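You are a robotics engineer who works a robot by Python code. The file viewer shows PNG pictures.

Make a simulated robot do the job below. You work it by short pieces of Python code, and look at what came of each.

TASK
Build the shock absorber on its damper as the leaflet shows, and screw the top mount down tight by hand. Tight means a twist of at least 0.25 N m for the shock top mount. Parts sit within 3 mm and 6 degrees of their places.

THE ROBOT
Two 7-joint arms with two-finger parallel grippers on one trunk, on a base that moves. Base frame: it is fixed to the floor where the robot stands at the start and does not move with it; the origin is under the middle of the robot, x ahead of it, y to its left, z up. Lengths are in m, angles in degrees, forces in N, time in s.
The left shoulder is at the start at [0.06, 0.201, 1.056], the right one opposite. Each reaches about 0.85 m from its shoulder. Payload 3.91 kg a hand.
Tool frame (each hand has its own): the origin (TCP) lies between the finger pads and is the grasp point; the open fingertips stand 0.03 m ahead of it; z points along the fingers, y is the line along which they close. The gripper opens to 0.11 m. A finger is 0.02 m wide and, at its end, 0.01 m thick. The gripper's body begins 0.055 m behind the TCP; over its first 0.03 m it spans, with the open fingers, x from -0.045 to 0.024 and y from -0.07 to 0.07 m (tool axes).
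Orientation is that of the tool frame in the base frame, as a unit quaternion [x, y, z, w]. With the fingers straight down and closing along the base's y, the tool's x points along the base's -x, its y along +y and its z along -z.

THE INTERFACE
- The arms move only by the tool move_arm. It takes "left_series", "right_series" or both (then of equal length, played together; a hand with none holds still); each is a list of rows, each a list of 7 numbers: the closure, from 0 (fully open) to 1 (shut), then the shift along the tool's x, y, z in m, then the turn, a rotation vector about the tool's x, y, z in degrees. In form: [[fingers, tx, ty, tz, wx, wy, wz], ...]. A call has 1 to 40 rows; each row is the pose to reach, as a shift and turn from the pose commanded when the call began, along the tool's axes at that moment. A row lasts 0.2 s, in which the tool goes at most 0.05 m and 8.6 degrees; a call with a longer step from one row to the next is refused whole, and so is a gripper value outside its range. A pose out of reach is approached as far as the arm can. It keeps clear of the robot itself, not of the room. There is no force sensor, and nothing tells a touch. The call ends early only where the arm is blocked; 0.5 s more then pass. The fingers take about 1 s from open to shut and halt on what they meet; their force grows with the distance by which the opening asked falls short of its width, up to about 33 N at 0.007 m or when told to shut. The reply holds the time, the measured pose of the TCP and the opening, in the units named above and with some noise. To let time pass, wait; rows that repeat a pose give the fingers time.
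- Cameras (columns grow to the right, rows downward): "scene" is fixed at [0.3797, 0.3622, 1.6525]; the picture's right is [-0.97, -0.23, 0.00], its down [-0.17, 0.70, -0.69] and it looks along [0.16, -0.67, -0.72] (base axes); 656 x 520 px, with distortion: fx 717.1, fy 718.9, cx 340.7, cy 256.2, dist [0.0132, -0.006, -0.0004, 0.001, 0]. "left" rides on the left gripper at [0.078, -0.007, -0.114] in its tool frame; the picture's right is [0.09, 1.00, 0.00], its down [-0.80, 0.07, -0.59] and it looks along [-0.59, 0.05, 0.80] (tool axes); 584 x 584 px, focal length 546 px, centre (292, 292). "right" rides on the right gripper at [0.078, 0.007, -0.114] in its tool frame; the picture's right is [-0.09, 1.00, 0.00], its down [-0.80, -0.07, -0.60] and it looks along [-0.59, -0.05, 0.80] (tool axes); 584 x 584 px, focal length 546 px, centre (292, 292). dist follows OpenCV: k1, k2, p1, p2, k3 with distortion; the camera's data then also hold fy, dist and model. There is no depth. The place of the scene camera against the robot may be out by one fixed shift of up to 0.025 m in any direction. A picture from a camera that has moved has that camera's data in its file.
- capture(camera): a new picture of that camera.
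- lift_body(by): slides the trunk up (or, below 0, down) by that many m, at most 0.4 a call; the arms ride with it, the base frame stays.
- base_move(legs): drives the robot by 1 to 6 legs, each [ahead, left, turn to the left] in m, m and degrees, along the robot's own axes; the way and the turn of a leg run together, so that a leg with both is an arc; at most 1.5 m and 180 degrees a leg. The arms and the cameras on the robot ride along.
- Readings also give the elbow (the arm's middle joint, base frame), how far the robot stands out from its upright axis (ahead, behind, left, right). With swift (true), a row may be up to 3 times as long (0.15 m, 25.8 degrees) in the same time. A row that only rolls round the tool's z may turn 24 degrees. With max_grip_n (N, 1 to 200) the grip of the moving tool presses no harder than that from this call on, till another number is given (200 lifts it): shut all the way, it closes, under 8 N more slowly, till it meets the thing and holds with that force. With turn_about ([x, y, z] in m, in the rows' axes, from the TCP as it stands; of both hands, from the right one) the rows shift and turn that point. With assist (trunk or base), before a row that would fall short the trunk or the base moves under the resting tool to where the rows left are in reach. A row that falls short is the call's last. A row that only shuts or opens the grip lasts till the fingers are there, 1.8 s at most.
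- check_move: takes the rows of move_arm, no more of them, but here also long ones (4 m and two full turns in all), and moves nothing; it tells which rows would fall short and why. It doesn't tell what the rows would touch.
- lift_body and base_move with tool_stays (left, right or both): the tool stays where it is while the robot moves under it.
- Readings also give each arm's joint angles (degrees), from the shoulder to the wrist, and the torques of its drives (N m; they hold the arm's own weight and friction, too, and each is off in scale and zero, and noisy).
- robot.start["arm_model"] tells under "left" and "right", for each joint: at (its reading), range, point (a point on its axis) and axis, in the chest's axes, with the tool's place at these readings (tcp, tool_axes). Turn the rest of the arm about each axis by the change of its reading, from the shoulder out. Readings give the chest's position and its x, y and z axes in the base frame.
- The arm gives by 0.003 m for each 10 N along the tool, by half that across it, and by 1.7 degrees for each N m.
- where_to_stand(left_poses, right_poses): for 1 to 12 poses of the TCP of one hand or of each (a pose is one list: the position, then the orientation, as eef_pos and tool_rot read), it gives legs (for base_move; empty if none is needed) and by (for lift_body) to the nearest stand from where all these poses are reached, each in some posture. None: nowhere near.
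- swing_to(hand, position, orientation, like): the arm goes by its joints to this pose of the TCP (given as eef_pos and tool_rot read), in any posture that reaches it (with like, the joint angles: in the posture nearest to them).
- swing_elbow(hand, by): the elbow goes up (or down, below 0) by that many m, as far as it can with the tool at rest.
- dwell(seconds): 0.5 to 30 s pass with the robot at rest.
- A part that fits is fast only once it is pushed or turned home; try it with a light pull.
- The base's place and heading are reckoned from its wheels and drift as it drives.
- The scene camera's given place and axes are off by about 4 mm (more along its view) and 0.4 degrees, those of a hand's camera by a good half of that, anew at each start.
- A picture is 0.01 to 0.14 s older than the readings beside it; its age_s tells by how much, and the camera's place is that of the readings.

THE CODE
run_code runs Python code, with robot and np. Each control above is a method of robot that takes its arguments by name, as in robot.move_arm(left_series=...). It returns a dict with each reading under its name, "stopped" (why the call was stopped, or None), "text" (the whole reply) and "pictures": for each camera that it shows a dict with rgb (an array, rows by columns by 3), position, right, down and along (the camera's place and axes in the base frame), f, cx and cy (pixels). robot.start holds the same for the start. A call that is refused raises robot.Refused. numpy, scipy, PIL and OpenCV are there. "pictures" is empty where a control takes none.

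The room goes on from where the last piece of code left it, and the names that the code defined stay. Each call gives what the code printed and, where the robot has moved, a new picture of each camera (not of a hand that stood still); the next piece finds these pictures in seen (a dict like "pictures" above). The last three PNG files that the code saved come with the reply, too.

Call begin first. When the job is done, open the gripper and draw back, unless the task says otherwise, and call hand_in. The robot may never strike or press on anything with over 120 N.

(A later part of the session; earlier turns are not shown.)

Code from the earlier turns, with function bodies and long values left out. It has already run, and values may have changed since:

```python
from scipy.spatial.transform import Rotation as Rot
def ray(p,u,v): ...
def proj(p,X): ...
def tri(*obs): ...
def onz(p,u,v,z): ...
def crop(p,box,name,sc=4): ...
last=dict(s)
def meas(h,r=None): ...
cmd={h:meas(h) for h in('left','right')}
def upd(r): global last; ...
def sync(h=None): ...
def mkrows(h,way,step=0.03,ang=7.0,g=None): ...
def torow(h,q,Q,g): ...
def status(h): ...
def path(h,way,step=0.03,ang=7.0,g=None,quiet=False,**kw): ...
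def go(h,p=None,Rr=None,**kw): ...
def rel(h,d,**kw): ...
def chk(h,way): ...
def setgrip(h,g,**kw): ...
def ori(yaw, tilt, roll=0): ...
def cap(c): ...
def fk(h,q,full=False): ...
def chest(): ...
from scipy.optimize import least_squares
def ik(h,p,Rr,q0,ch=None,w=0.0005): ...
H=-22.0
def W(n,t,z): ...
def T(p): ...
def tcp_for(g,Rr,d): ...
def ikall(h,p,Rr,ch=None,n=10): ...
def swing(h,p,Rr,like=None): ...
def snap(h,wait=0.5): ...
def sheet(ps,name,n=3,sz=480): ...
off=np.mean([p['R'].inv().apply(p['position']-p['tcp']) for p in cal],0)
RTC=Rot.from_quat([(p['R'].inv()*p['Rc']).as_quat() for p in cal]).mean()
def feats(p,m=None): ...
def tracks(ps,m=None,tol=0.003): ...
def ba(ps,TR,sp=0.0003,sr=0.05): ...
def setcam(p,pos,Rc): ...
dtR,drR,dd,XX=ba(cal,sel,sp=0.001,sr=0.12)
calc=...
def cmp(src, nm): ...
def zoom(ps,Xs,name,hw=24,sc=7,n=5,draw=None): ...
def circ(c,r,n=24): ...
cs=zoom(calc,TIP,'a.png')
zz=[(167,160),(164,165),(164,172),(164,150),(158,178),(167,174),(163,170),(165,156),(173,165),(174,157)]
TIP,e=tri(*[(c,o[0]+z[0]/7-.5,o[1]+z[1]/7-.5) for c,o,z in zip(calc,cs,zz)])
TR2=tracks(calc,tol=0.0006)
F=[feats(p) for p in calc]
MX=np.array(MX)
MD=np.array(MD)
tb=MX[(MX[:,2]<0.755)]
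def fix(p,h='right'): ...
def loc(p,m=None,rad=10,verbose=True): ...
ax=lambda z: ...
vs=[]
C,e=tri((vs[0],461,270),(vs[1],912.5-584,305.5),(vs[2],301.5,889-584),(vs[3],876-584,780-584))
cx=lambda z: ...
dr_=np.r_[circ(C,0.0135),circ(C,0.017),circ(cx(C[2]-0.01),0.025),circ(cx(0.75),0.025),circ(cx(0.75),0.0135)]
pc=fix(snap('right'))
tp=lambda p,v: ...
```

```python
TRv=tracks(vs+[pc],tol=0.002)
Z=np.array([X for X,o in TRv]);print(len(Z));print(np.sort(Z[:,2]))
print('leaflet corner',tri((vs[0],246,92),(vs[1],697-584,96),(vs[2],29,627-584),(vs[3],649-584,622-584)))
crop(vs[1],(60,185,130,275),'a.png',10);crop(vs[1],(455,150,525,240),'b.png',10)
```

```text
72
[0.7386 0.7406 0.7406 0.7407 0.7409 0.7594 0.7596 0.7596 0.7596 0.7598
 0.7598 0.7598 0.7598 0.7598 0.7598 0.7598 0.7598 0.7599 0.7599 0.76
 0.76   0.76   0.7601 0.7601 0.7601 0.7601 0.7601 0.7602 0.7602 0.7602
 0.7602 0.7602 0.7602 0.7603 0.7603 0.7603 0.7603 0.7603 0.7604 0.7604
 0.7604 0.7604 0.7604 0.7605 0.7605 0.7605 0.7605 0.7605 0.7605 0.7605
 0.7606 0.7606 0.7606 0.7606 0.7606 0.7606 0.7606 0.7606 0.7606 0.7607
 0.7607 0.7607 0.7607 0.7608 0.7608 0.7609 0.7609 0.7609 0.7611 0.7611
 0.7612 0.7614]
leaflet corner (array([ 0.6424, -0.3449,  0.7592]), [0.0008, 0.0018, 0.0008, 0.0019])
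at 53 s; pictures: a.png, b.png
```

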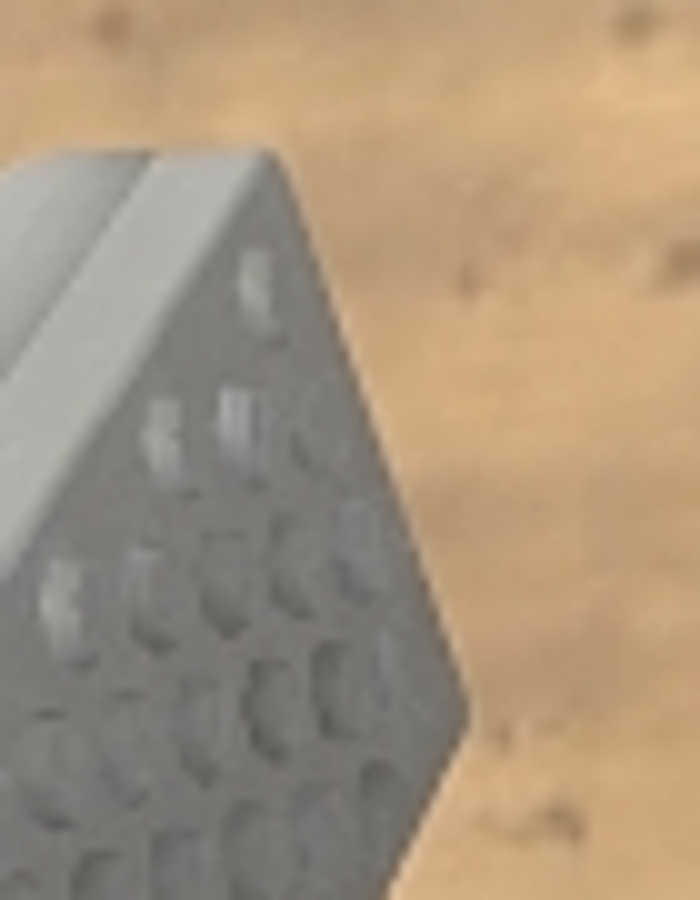

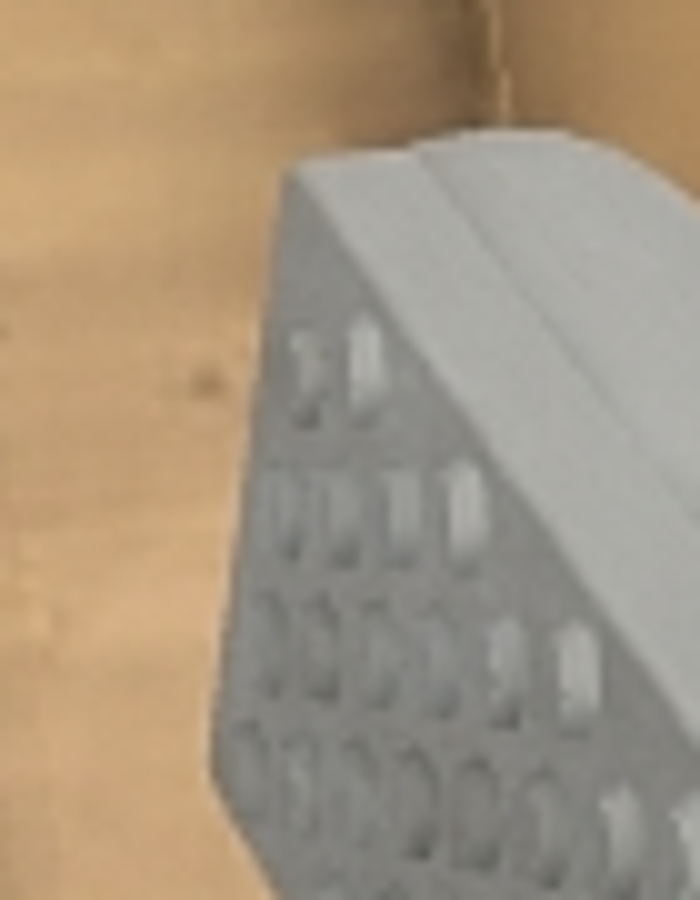

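```python
ZT=0.760
o=np.round(proj(pc,tp(pc,[0,0,0.01])))-110
ob=[(1,-1,0.1098,86.7,199.3),(-1,-1,0.1098,106.5,256),(1,1,0.1098,483.1,166),(-1,1,0.1098,475.5,226.5),(1,-1,0.0029,o[0]+362/4-.5,o[1]+198/4-.5),(1,1,0.0029,o[0]+426/4-.5,o[1]+190/4-.5)]
RTCr=RTC*Rot.from_rotvec(drR)
def f(x):
    Rc=RTCr*Rot.from_rotvec(x[3:6]);e=[]
    for sx,sy,w,u,v in ob:
        c=Rc.inv().apply(np.array([sx*x[7],sy*(w/2+x[6]),0.03])-x[:3]);e+=list((291.5+546.3*c[:2]/c[2]-[u,v])/0.5)
    return np.r_[e,x[3:6]/np.radians(0.15),(x[7]-0.01)/0.001]
r=least_squares(f,np.r_[off,0,0,0,0.0007,0.01]);print(r.x[:3],np.degrees(r.x[3:6]),r.x[6:],r.fun)
print('BA mount',off+RTC.apply(dtR))
```

```text
[ 0.0759  0.0066 -0.111 ] [-0.007  -0.031  -0.0215] [0.0008 0.0096] [ 0.339   0.2594 -0.4994  0.1003  0.253  -0.1255 -0.4496  0.0418  0.0866
 -0.7732  0.2052  0.5127 -0.0467 -0.2068 -0.1436 -0.4067]
BA mount [ 0.0762  0.004  -0.1136]
at 53 s; pictures: none, as the robot has not moved
```

```python
MO=r.x[:3].copy()
def tool(p):
    Q=p['Rc']*RTCr.inv();return p['position']-Q.apply(MO),Q
def gp(p,d): 
    P,Q=tool(p);return P+Q.apply([0,0,d])
Rg=ori(H,54,180);D=0.02
C2=onz(pc,296.5,257,0.789);print(C,C2)
Cc=(C+C2)/2
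G=np.array([Cc[0],Cc[1],ZT+0.0175])
go('right',tcp_for(G+[0,0,0.035],Rg,D),Rg)
p=fix(snap('right'));print('grip pt rel',(gp(p,D)-G)*1000,np.degrees((tool(p)[1]*Rg.inv()).as_rotvec()))
zoom([p],cx(0.78),'a.png',hw=110,sc=4,n=1,draw=np.r_[circ(Cc,0.0138),circ(Cc-[0,0,0.009],0.025)])
```

```text
[ 0.43   -0.4139  0.7891] [ 0.4293 -0.4137  0.789 ]
right p [ 0.4153 -0.4072  0.8229] err mm [ 0.6  0.6 -1.4] rot err [-0.22 -0.13  0.03] w 0.0775 q [40.6, 56.5, 27.8, 133.7, 4.5, -62.4, 128.8] tq [-3.27, -14.09, 3.75, 0.8, -0.52, -0.48, 0.03]
grip pt rel [-0.4246  4.2835 35.9004] [-0.1654 -0.229   0.2425]
at 54 s; pictures: scene, right, a.png
```

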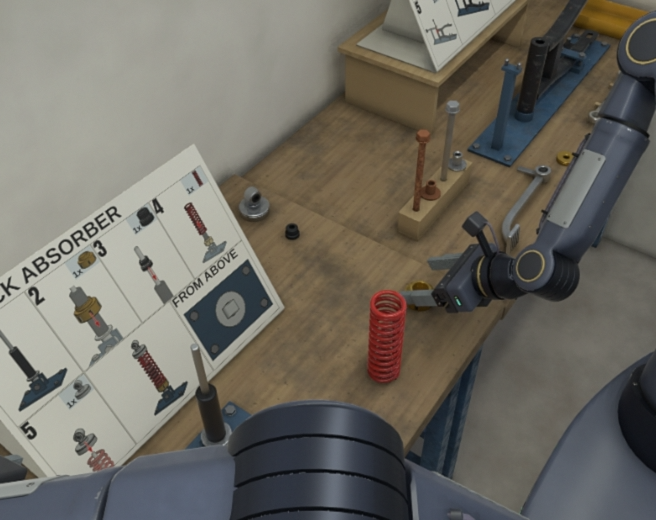

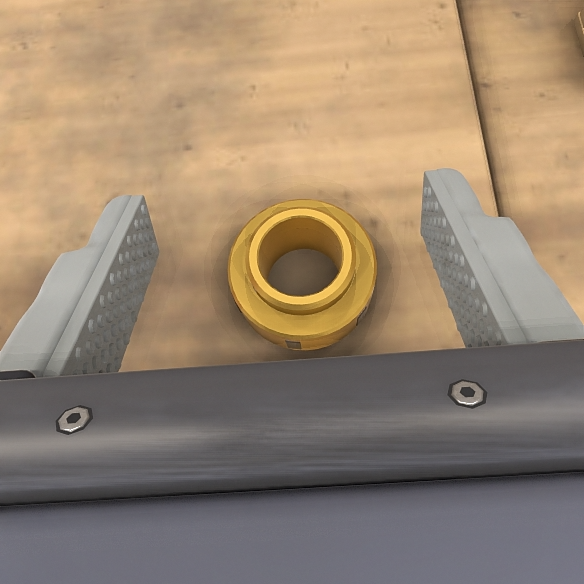

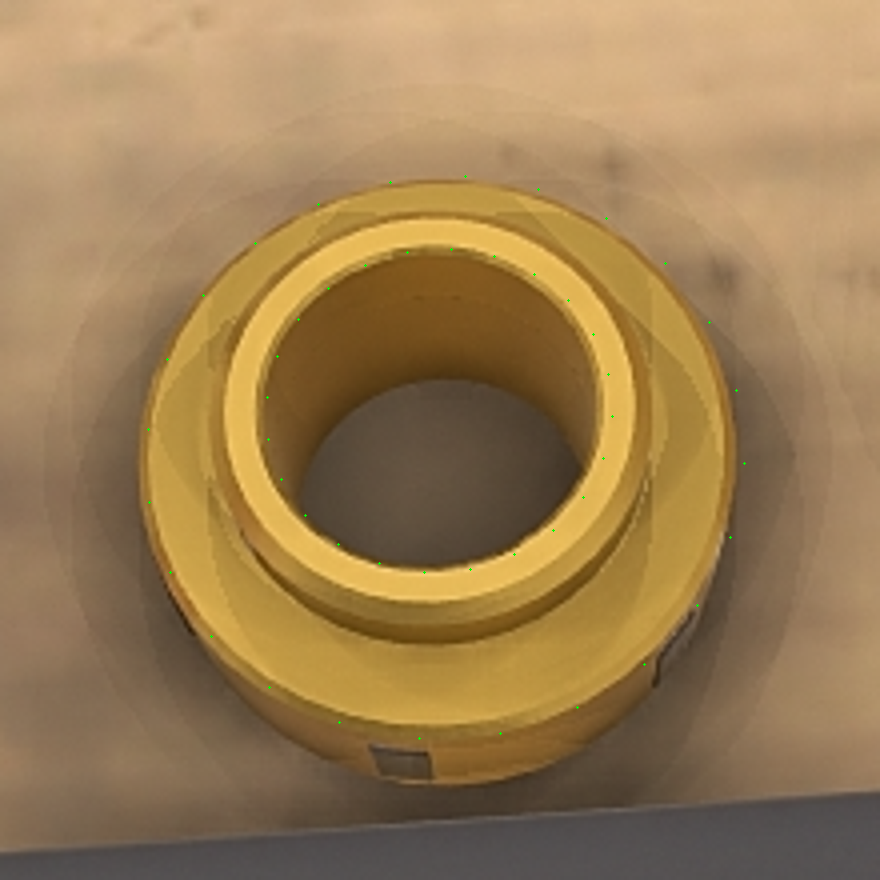

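```python
Cc=onz(p,303,255.5,0.789);G=np.array([Cc[0],Cc[1],ZT+0.018])
d=G-gp(p,D);print(d)
path('right',[(cmd['right'][0]+[d[0],d[1],0],Rg),(cmd['right'][0]+d,Rg)],step=0.01)
p=fix(snap('right'));print('grip pt rel',(gp(p,D)-G)*1000,np.degrees((tool(p)[1]*Rg.inv()).as_rotvec()))
pre=p
zoom([p],cx(0.78),'a.png',hw=130,sc=4,n=1,draw=np.r_[circ(Cc,0.0138),circ(Cc-[0,0,0.009],0.025),circ(Cc-[0,0,0.029],0.0138)])
```

```text
[ 0.0002 -0.0045 -0.0354]
right p [ 0.4161 -0.4125  0.7884] err mm [ 1.2 -0.2 -0.5] rot err [-0.17 -0.14  0.18] w 0.0775 q [42.4, 62.7, 25.1, 130.1, -0.9, -63.7, 128.7] tq [-3.77, -13.74, 3.4, 1.53, -0.68, -0.66, -0.01]
grip pt rel [-0.8502 -0.6968  1.2858] [-0.2152 -0.1072  0.1651]
at 56 s; pictures: scene, right, a.png
```

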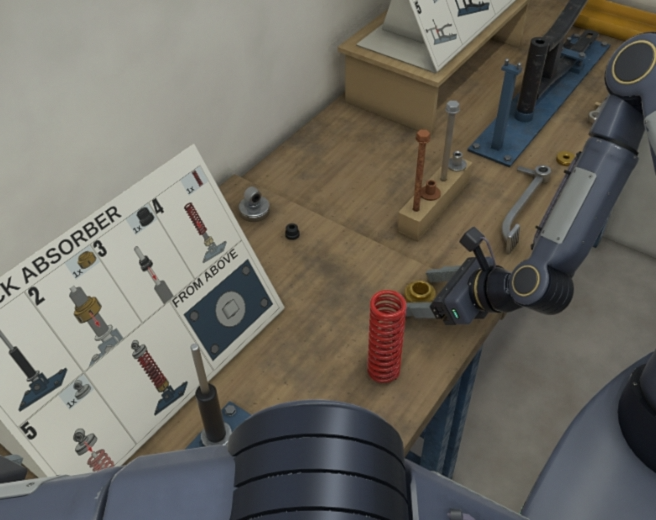

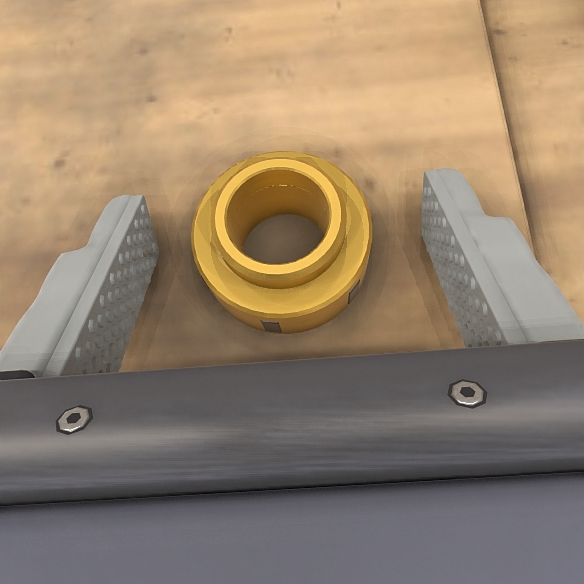

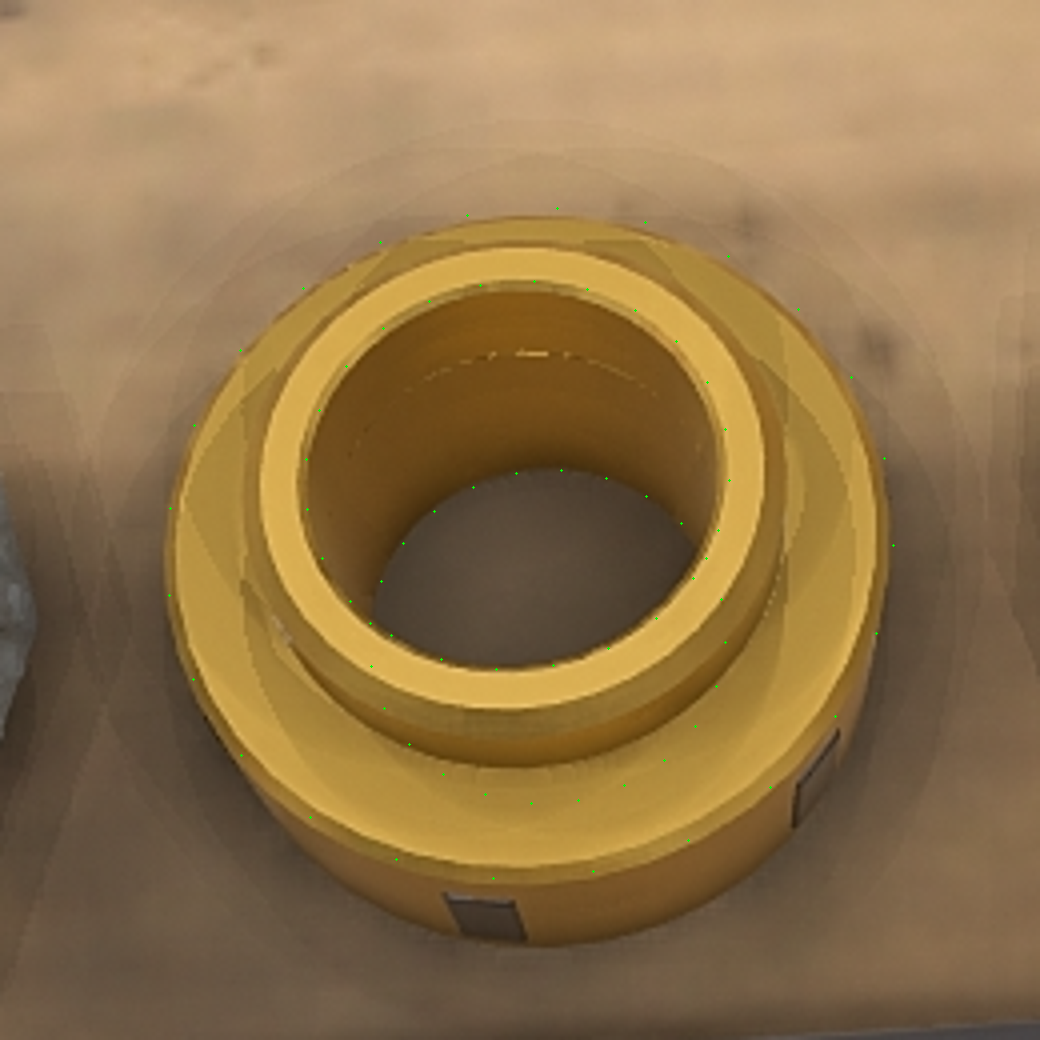

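```python
rel('right',[0.001,0.0005,-0.001],quiet=True)
setgrip('right',0.48)
setgrip('right',1.0,max_grip_n=20)
g1=fix(snap('right'))
rel('right',[0,0,0.04],step=0.01)
g2=fix(snap('right'))
sheet([g1,g2],'a.png',2,584)
```

```text
right p [ 0.4168 -0.4114  0.7879] err mm [0.9 0.4 0. ] rot err [-0.06 -0.11  0.25] w 0.0575 q [42.4, 62.9, 25.1, 129.7, -0.9, -63.5, 128.6] tq [-3.43, -14.02, 3.65, 1.35, -0.61, -0.55, 0.01]
right p [ 0.4166 -0.4121  0.7885] err mm [ 0.7 -0.3  0.6] rot err [-0.04 -0.01  0.24] w 0.0483 q [42.2, 62.7, 25.2, 129.8, -0.5, -63.3, 128.6] tq [-3.31, -14.65, 3.86, 1.53, -0.72, -0.56, 0.02]
right p [ 0.4161 -0.4115  0.8285] err mm [0.2 0.3 0.6] rot err [-0.12  0.11  0.18] w 0.0488 q [41.3, 55.1, 28.6, 133.4, 5.4, -60.5, 128.2] tq [-3.42, -13.87, 4.0, 0.77, -0.71, -0.67, 0.02]
at 60 s; pictures: scene, right, a.png
```

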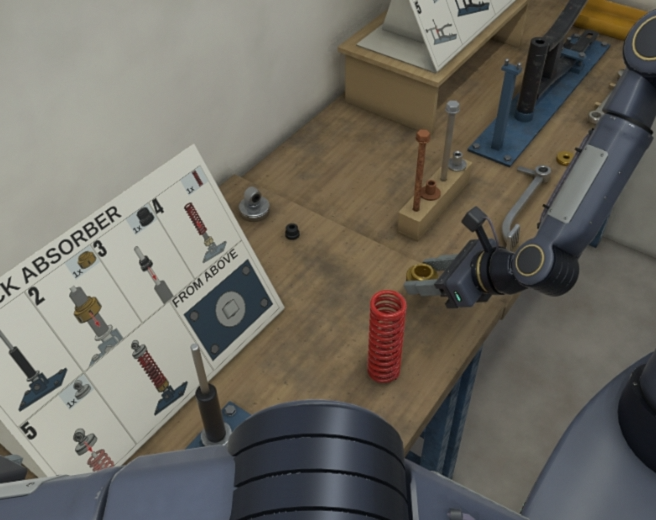

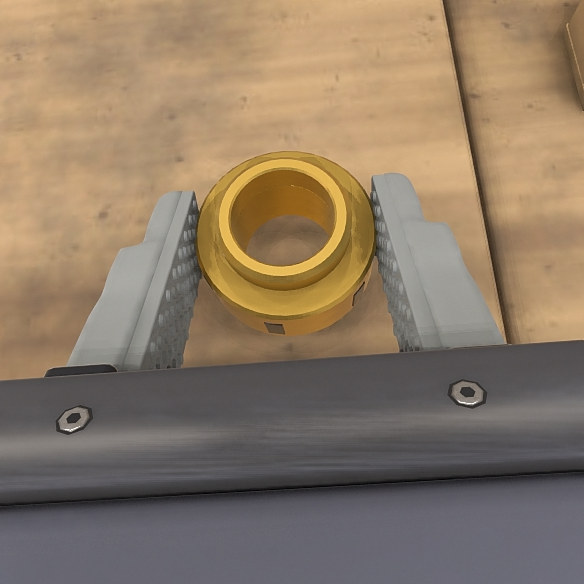

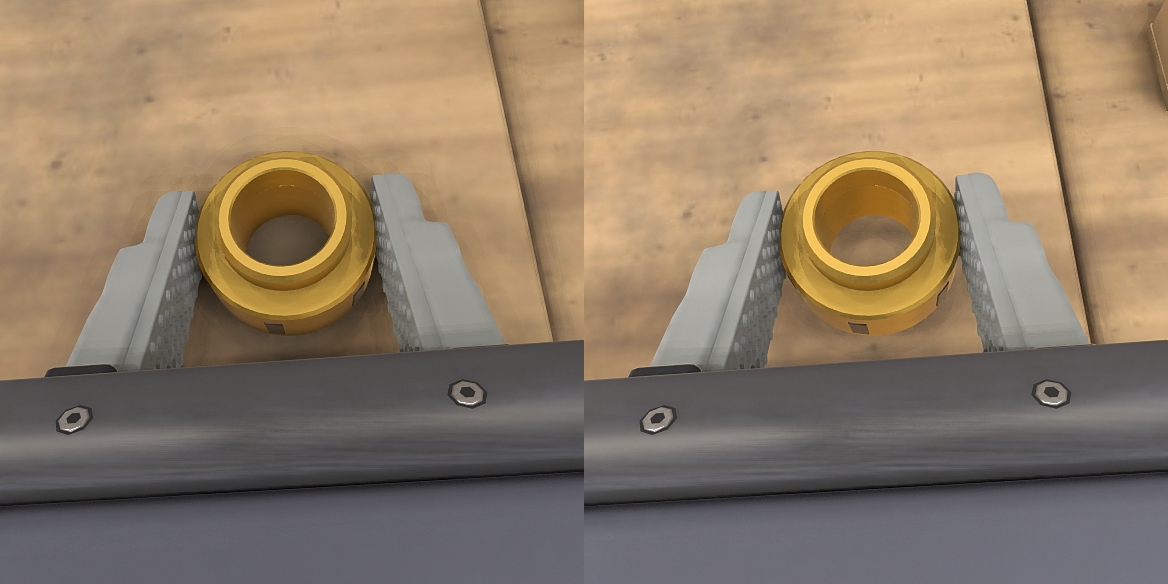

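```python
from scipy.ndimage import map_coordinates,gaussian_filter
def fitcirc(p,c,r,sign,span=0.0012,angs=None,ch=None,it=3):
    # horizontal circle at height c[2]; sign +1: brighter outside
    g=gaussian_filter(p['rgb'].astype(float).mean(2) if ch is None else p['rgb'].astype(float)@np.array(ch,float),0.6);c=np.array(c,float)
    a=np.radians(np.arange(0,360,6) if angs is None else angs)
    for k in range(it):
        ts=np.linspace(-span,span,49);pts=[]
        for an in a:
            u=np.array([np.cos(an),np.sin(an),0]);uv=proj(p,c+np.outer(r+ts,u))
            v=np.gradient(map_coordinates(g,[uv[:,1],uv[:,0]],order=3,prefilter=False));v=v*sign if sign else np.abs(v)
            pts.append((c+(r+ts[v.argmax()])*u)[:2])
        pts=np.array(pts)
        rr=least_squares(lambda x:(np.linalg.norm(pts-x[:2],axis=1)-x[2])*1000,[c[0],c[1],r],loss='cauchy',f_scale=0.1,x_scale=0.001)
        c[:2]=rr.x[:2];r=rr.x[2]
    return c,r,np.median(np.abs(rr.fun))
c0=onz(g1,282.5,216,0.789)
ct,rr_,e=fitcirc(g1,c0,0.0138,1);print(ct,rr_,e,fitcirc(g1,c0,0.0165,-1))
for v in vs+[pc,pre]: print(fitcirc(v,Cc,0.0138,1,span=0.002))
def incam(p,X): return p['Rc'].inv().apply(X-p['position'])
def outcam(p,x): return p['position']+p['Rc'].apply(x)
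held_top=incam(g1,ct);held_ax=g1['Rc'].inv().apply([0,0,1.0])
Rg2=ori(H+30,54,180)
way=[(W(0.54,-0.225,1.03),Rg),(W(0.56,-0.05,1.07),ori(H+20,54,180)),(tcp_for(ax(1.05),Rg2,D),Rg2)]
chk('right',way+[(tcp_for(ax(0.834),Rg2,D),Rg2)])
path('right',way)
def look(wait=0.5,**k): return loc(fix(snap('right',wait)),**k)
p=look()
def report(p,h=0.029):
    t=outcam(p,held_top);a=p['Rc'].apply(held_ax);b=t-a*h
    print('bottom off mm',np.round((b-ax(0))[:2]*1000,2),'z',round(b[2],4),'top off',np.round((t-ax(0))[:2]*1000,2),'tilt deg',np.round(np.degrees(a[:2]),2));return b,t,a
report(p)
```

```text
[ 0.4299 -0.4152  0.789 ] 0.013685180799136746 0.05757754515127358 (array([ 0.4303, -0.4153,  0.789 ]), np.float64(0.016575916816381667), np.float64(0.04467007028910626))
(array([ 0.4296, -0.4143,  0.789 ]), np.float64(0.013634081219574018), np.float64(0.08222819506326778))
(array([ 0.4296, -0.4135,  0.789 ]), np.float64(0.013623474952474724), np.float64(0.07363814700365404))
(array([ 0.4297, -0.4135,  0.789 ]), np.float64(0.013754448632008816), np.float64(0.08851580715224863))
(array([ 0.4294, -0.4148,  0.789 ]), np.float64(0.013389364214053769), np.float64(0.08139279724492417))
(array([ 0.4287, -0.4159,  0.789 ]), np.float64(0.01441510729710921), np.float64(0.938561732125232))
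(array([ 0.4296, -0.4137,  0.789 ]), np.float64(0.013886787094493551), np.float64(0.09057946757110372))
every row is in reach
right p [ 0.6336 -0.077   1.061 ] err mm [ 0.6  1.4 -0.8] rot err [-0.09 -0.32  0.06] w 0.0488 q [-16.4, 51.2, 40.6, 92.0, 76.2, -43.0, 78.7] tq [-4.21, -16.99, 4.81, -4.76, -0.68, 0.26, 0.0]
loc 81 in 73 med 0.17 d mm [ 0.1 -0.7 -0.2] deg [0.03 0.04 0.03]
bottom off mm [-1.45  3.6 ] z 1.031 top off [-1.61  3.62] tilt deg [-0.32  0.02]
at 66 s; pictures: scene, right
```

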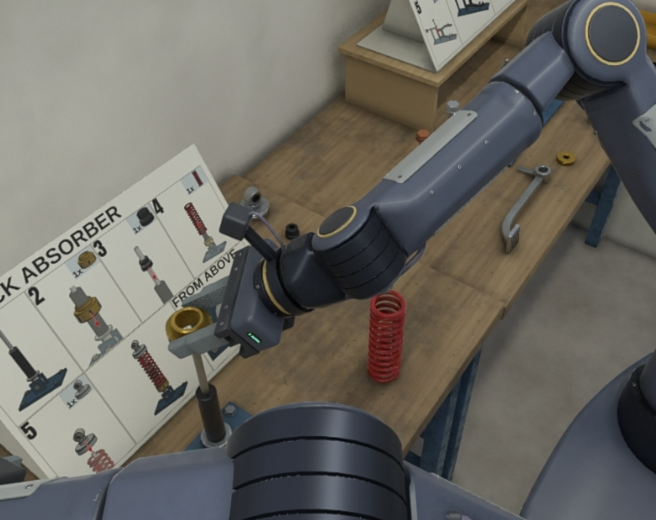

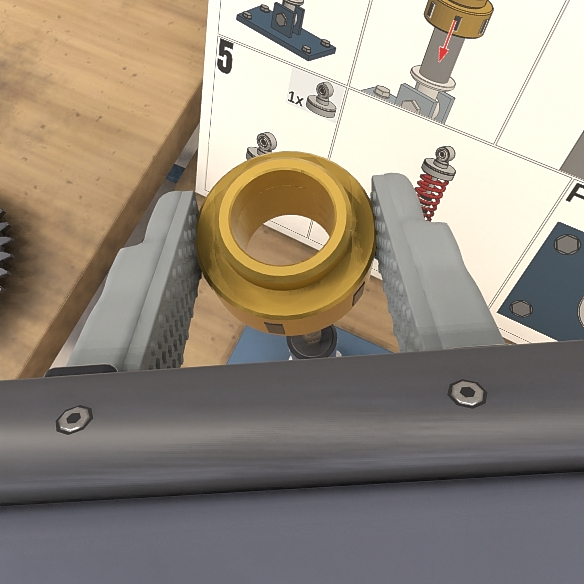

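```python
def steer(p,z,h=0.029,gain=1.0,step=0.012,fixtilt=False):
    t=outcam(p,held_top);a=p['Rc'].apply(held_ax);b=t-a*h
    d=ax(z)-b;d[:2]*=gain;P,Q=cmd['right']
    if fixtilt:
        dR=Rot.from_rotvec(np.cross(a,[0,0,1.0]));P=b+dR.apply(P-b);Q=dR*Q
    return path('right',[(P+[d[0],d[1],0],Q),(P+d,Q)],step=step,quiet=True)
steer(p,0.985,fixtilt=True);p=look();report(p)
steer(p,0.928);p=look();report(p);status('right')
l=fix(snap('left',0),'left')
zoom([l],ax(0.93),'a.png',hw=90,sc=5,n=1)
zoom([p],ax(0.94),'b.png',hw=110,sc=4,n=1,draw=np.r_[circ(ax(1.0076),0.0035,12),circ(ax(0.915),0.013),circ(outcam(p,held_top),0.0137)])
```

```text
loc 63 in 50 med 0.23 d mm [ 0.8  0.1 -0.4] deg [-0.08  0.03  0.01]
bottom off mm [-0.41 -0.13] z 0.9854 top off [-0.29 -0.04] tilt deg [0.24 0.19]
loc 38 in 28 med 0.33 d mm [ 0.4 -0.8 -0.8] deg [-0.07 -0.06  0.05]
bottom off mm [ 0.19 -1.75] z 0.9274 top off [ 0.31 -1.67] tilt deg [0.24 0.15]
right p [ 0.6346 -0.0804  0.958 ] err mm [-0.5  1.5 -0.4] rot err [-0.2  -0.08  0.15] w 0.0488 q [-14.1, 61.3, 35.8, 95.6, 56.1, -42.2, 95.4] tq [-4.93, -17.91, 5.06, -3.88, -0.66, -0.11, -0.01]
at 70 s; pictures: scene, right, a.png, b.png
```

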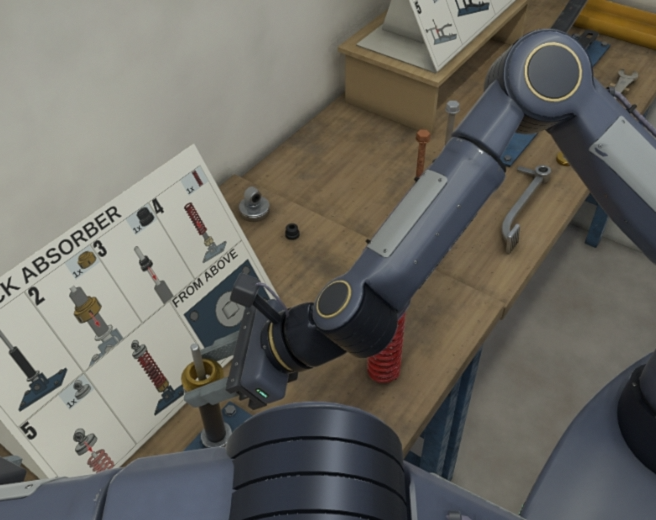

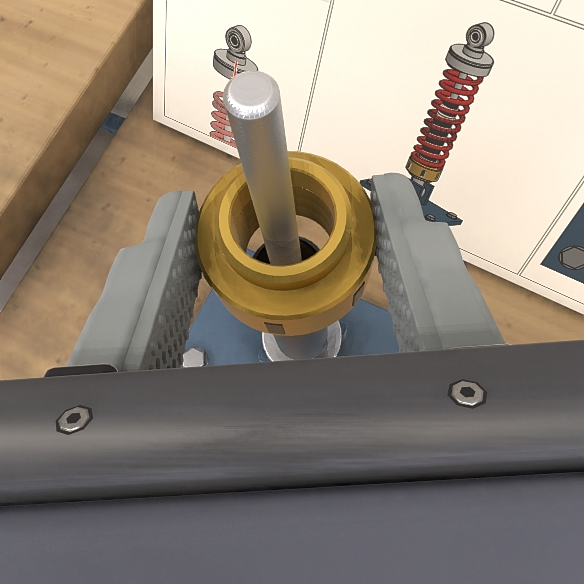

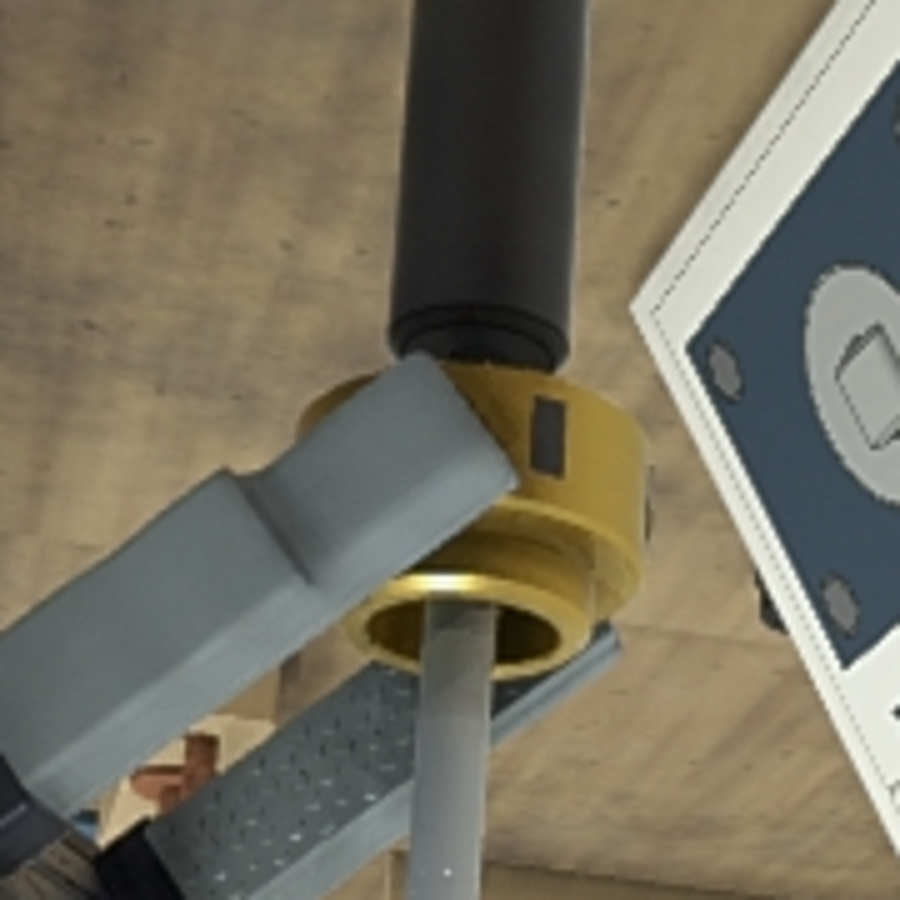

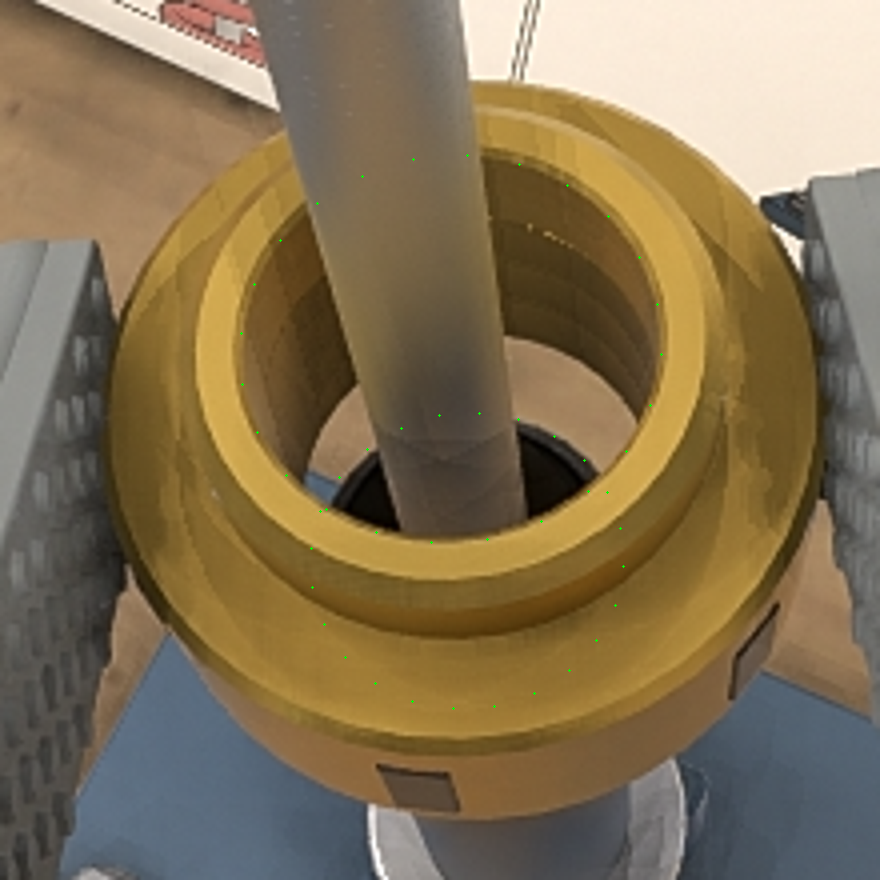

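```python
def sil(p,z,r,span=0.002,ch=None):
    # sideways offset (m) of a vertical cylinder from the damper axis at height z, from its two outline edges
    g=gaussian_filter(p['rgb'].astype(float),(0.6,0.6,0));v=(ax(z)-p['position'])*[1,1,0];v/=np.linalg.norm(v);u=np.array([-v[1],v[0],0]);out=[]
    for sg in(1,-1):
        ts=np.linspace(-span,span,81);uv=proj(p,ax(z)+np.outer(sg*r+ts,u))
        gr=np.linalg.norm([np.gradient(map_coordinates(g[...,k],[uv[:,1],uv[:,0]],order=3,prefilter=False)) for k in range(3)],axis=0)
        out.append(sg*r+ts[gr.argmax()])
    return round((out[0]+out[1])*500,2),round((out[0]-out[1])*1000,2),np.round(u[:2],2)
for z in(1.0,0.99,0.98,0.97,0.96,0.95,0.94,0.93): print(z,sil(p,z,0.005))
print(proj(p,TIP))
print('flange',sil(p,0.815,0.02))
zoom([p],TIP,'a.png',hw=40,sc=8,n=1,draw=np.r_[circ(ax(1.0076),0.0035,12),circ(ax(1.006),0.005,12)])
```

```text
1.0 (np.float64(-0.07), np.float64(9.85), array([-0.27,  0.96]))
0.99 (np.float64(-0.12), np.float64(9.85), array([-0.27,  0.96]))
0.98 (np.float64(-0.55), np.float64(10.6), array([-0.27,  0.96]))
0.97 (np.float64(-0.22), np.float64(10.05), array([-0.27,  0.96]))
0.96 (np.float64(-0.25), np.float64(10.0), array([-0.27,  0.96]))
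0.95 (np.float64(0.65), np.float64(11.8), array([-0.27,  0.96]))
0.94 (np.float64(-0.35), np.float64(10.0), array([-0.27,  0.96]))
0.93 (np.float64(-0.37), np.float64(10.15), array([-0.27,  0.96]))
[249.6544  90.0819]
flange (np.float64(-1.02), np.float64(40.35), array([-0.27,  0.96]))
at 70 s; pictures: a.png
```

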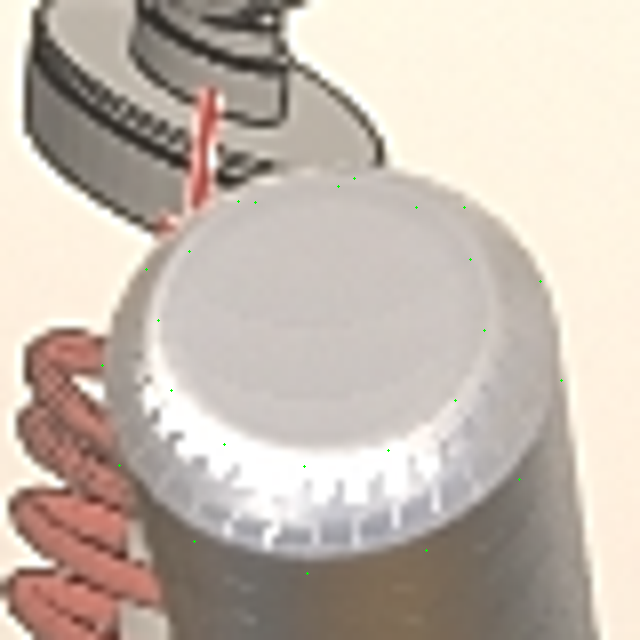

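```python
A=[];b=[]
for c in calc+[p]:
    for z,r in[(1.0,.005),(0.99,.005),(0.97,.005),(0.96,.005),(0.94,.005),(0.93,.005),(0.905,.013),(0.89,.013),(0.87,.013),(0.85,.013),(0.815,.02)]:
        o,w,u=sil(c,z,r)
        if abs(w-2000*r)<0.6 and proj(c,ax(z))[1]<350: A.append([u[0],u[1],u[0]*(z-1.0),u[1]*(z-1.0)]);b.append(o)
A=np.array(A);b=np.array(b);rr=least_squares(lambda x:A@x-b,np.zeros(4),loss='cauchy',f_scale=0.1);print(len(b),rr.x,np.median(np.abs(rr.fun)))
A0=TIP[:2]+rr.x[:2]/1000;AS=rr.x[2:]/1000
ax=lambda z:np.array([*(A0+AS*(z-1.0)),z])
def report(p,h=0.029):
    t=outcam(p,held_top);a=p['Rc'].apply(held_ax);b=t-a*h
    print('bottom off mm',np.round((b-ax(b[2]))[:2]*1000,2),'z',round(b[2],4),'top off',np.round((t-ax(t[2]))[:2]*1000,2),'tilt deg',np.round(np.degrees(a[:2]-AS),2));return b,t,a
report(p)
steer(p,0.921);p=look();report(p)
for z in(1.0,0.99,0.97,0.96,0.94,0.93): print(z,sil(p,z,0.005))
l=fix(snap('left',0),'left')
zoom([l],ax(0.93),'a.png',hw=90,sc=5,n=1)
```

```text
89 [0.6916 0.1078 2.393  4.8871] 0.08445149945264196
bottom off mm [-0.33 -1.5 ] z 0.9274 top off [-0.28 -1.57] tilt deg [ 0.1  -0.13]
loc 49 in 42 med 0.27 d mm [-0.4 -1.2 -1.1] deg [-0.11 -0.06  0.  ]
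bottom off mm [0.09 0.68] z 0.9221 top off [0.11 0.63] tilt deg [ 0.04 -0.1 ]
1.0 (np.float64(-0.77), np.float64(8.35), array([-0.23,  0.97]))
0.99 (np.float64(0.4), np.float64(10.6), array([-0.23,  0.97]))
0.97 (np.float64(0.1), np.float64(10.1), array([-0.23,  0.97]))
0.96 (np.float64(0.1), np.float64(10.1), array([-0.23,  0.97]))
0.94 (np.float64(0.03), np.float64(9.95), array([-0.23,  0.97]))
0.93 (np.float64(0.05), np.float64(10.2), array([-0.23,  0.97]))
at 71 s; pictures: scene, right, a.png
```

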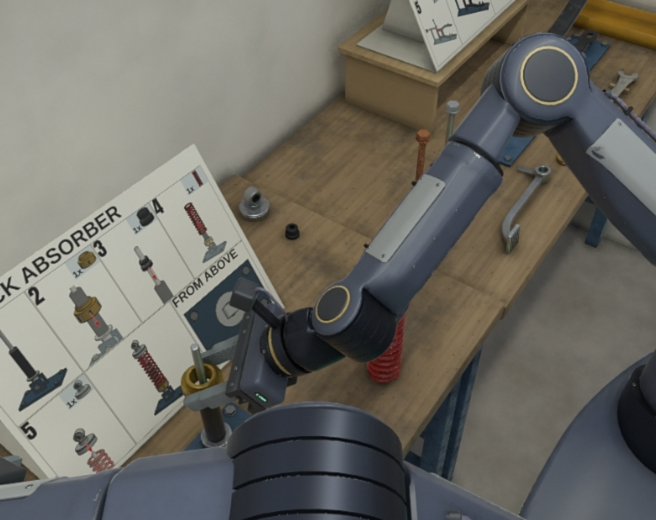

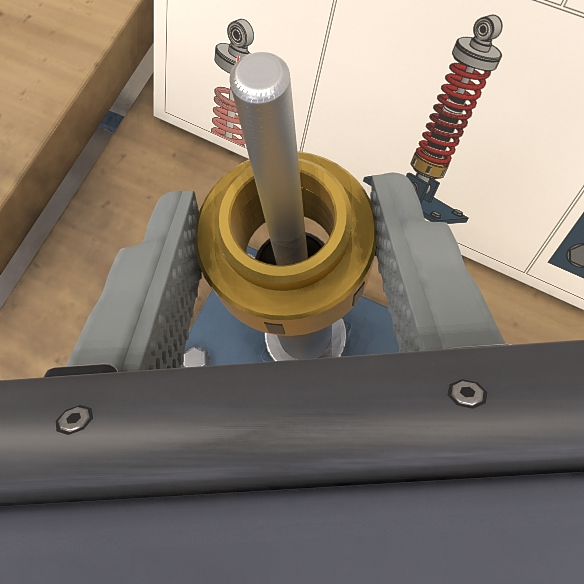

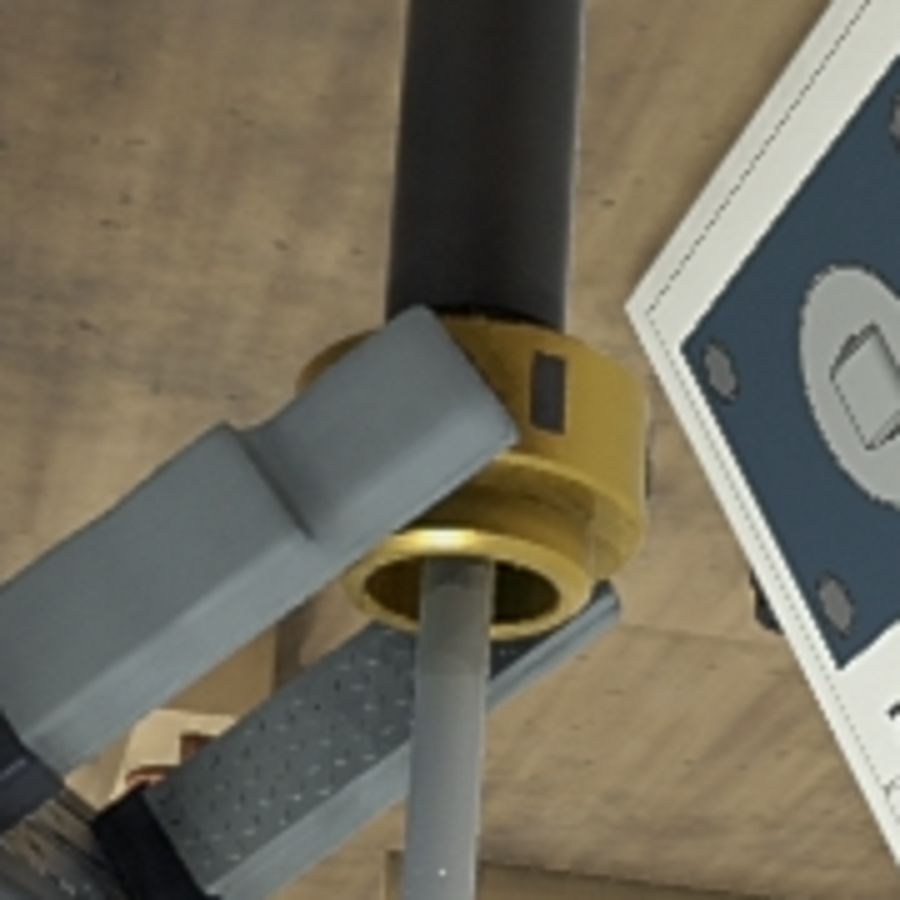

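```python
rel('right',[-0.0006,-0.0004,0],quiet=True)
rel('right',[0,0,-0.012],step=0.002)
p=look();report(p)
rel('right',[0,0,-0.012],step=0.003)
p=look();report(p)
l=fix(snap('left',0),'left')
zoom([l],ax(0.91),'a.png',hw=90,sc=5,n=1)
```

```text
right p [ 0.6352 -0.0811  0.9404] err mm [ 0.4 -0.2  0.4] rot err [-0.2  -0.08  0.15] w 0.0488 q [-13.8, 63.5, 35.3, 95.8, 52.6, -42.9, 98.0] tq [-4.5, -17.48, 5.07, -3.33, -0.71, -0.24, 0.05]
loc 38 in 26 med 0.37 d mm [ 0.2 -0.2 -1.9] deg [-0.05 -0.12  0.03]
bottom off mm [-0.93  0.24] z 0.9099 top off [-0.91  0.23] tilt deg [ 0.04 -0.03]
right p [ 0.6359 -0.0809  0.9293] err mm [ 1.1 -0.   1.3] rot err [-0.2  -0.08  0.15] w 0.0488 q [-13.5, 65.1, 35.0, 95.6, 50.3, -43.2, 99.4] tq [-4.68, -17.8, 5.06, -3.61, -0.71, -0.17, 0.02]
loc 34 in 26 med 0.31 d mm [-0.9 -1.6 -0.5] deg [-0.03 -0.12  0.02]
bottom off mm [-0.05  0.06] z 0.8977 top off [-0.02 -0.01] tilt deg [ 0.05 -0.14]
at 76 s; pictures: scene, right, a.png
```

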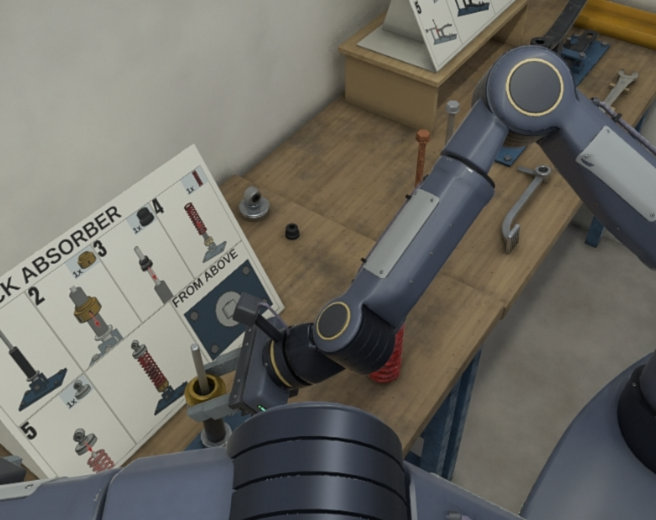

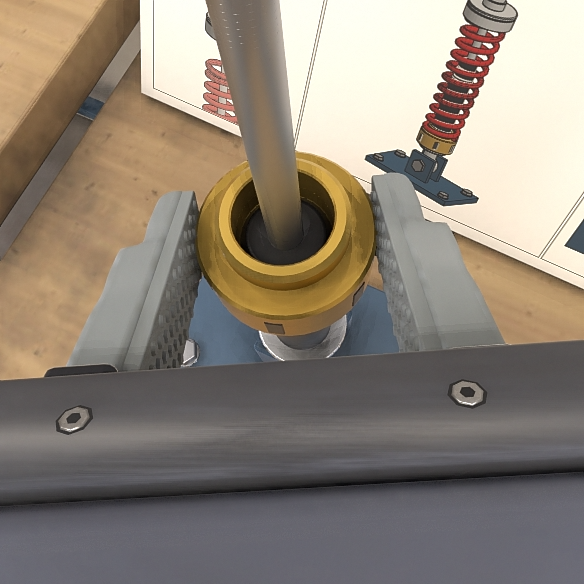

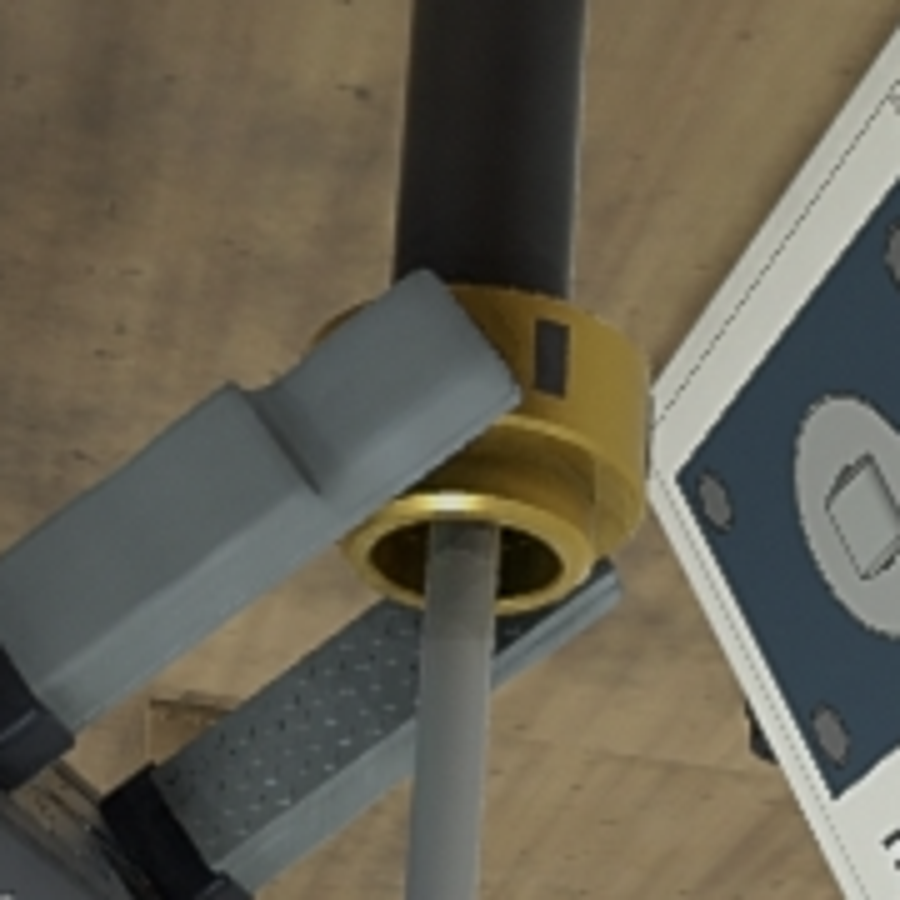

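```python
rel('right',[0,0,-0.035],step=0.005)
p=look();report(p)
rel('right',[0,0,-0.035],step=0.005)
p=look();report(p)
rel('left',[0,0,-0.10])
l=fix(snap('left'),'left')
zoom([l],ax(0.83),'a.png',hw=90,sc=5,n=1)
```

```text
right p [ 0.6359 -0.0799  0.893 ] err mm [1.1 1.  0. ] rot err [-0.2  -0.08  0.15] w 0.0488 q [-12.1, 69.8, 34.0, 95.2, 43.7, -44.2, 103.3] tq [-3.82, -18.0, 4.61, -3.47, -0.74, -0.53, 0.06]
loc 23 in 19 med 0.19 d mm [ 0.8 -0.2 -1.6] deg [-0.02 -0.01  0.07]
bottom off mm [ 0.01 -0.26] z 0.8623 top off [ 0.09 -0.31] tilt deg [ 0.16 -0.1 ]
right p [ 0.6359 -0.081   0.8584] err mm [ 1.1 -0.1  0.4] rot err [-0.24 -0.23  0.  ] w 0.0488 q [-10.9, 74.6, 33.2, 94.3, 37.5, -45.6, 106.8] tq [-4.45, -18.4, 4.75, -1.88, -0.31, -0.44, -0.06]
loc 21 in 14 med 0.24 d mm [-0.7 -1.  -1.9] deg [-0.01 -0.1   0.04]
bottom off mm [-0.34  0.05] z 0.8271 top off [-0.34 -0.01] tilt deg [-0.01 -0.12]
left p [0.6925 0.1413 0.9606] err mm [-0.6  0.7  0.6] rot err [-0.06 -0.01  0.09] w 0.11 q [19.5, 39.9, -24.1, 70.0, 34.8, 82.2, -128.4] tq [-6.91, -14.78, -0.06, -6.35, 0.73, 0.35, 0.0]
at 82 s; pictures: scene, right, left, a.png
```

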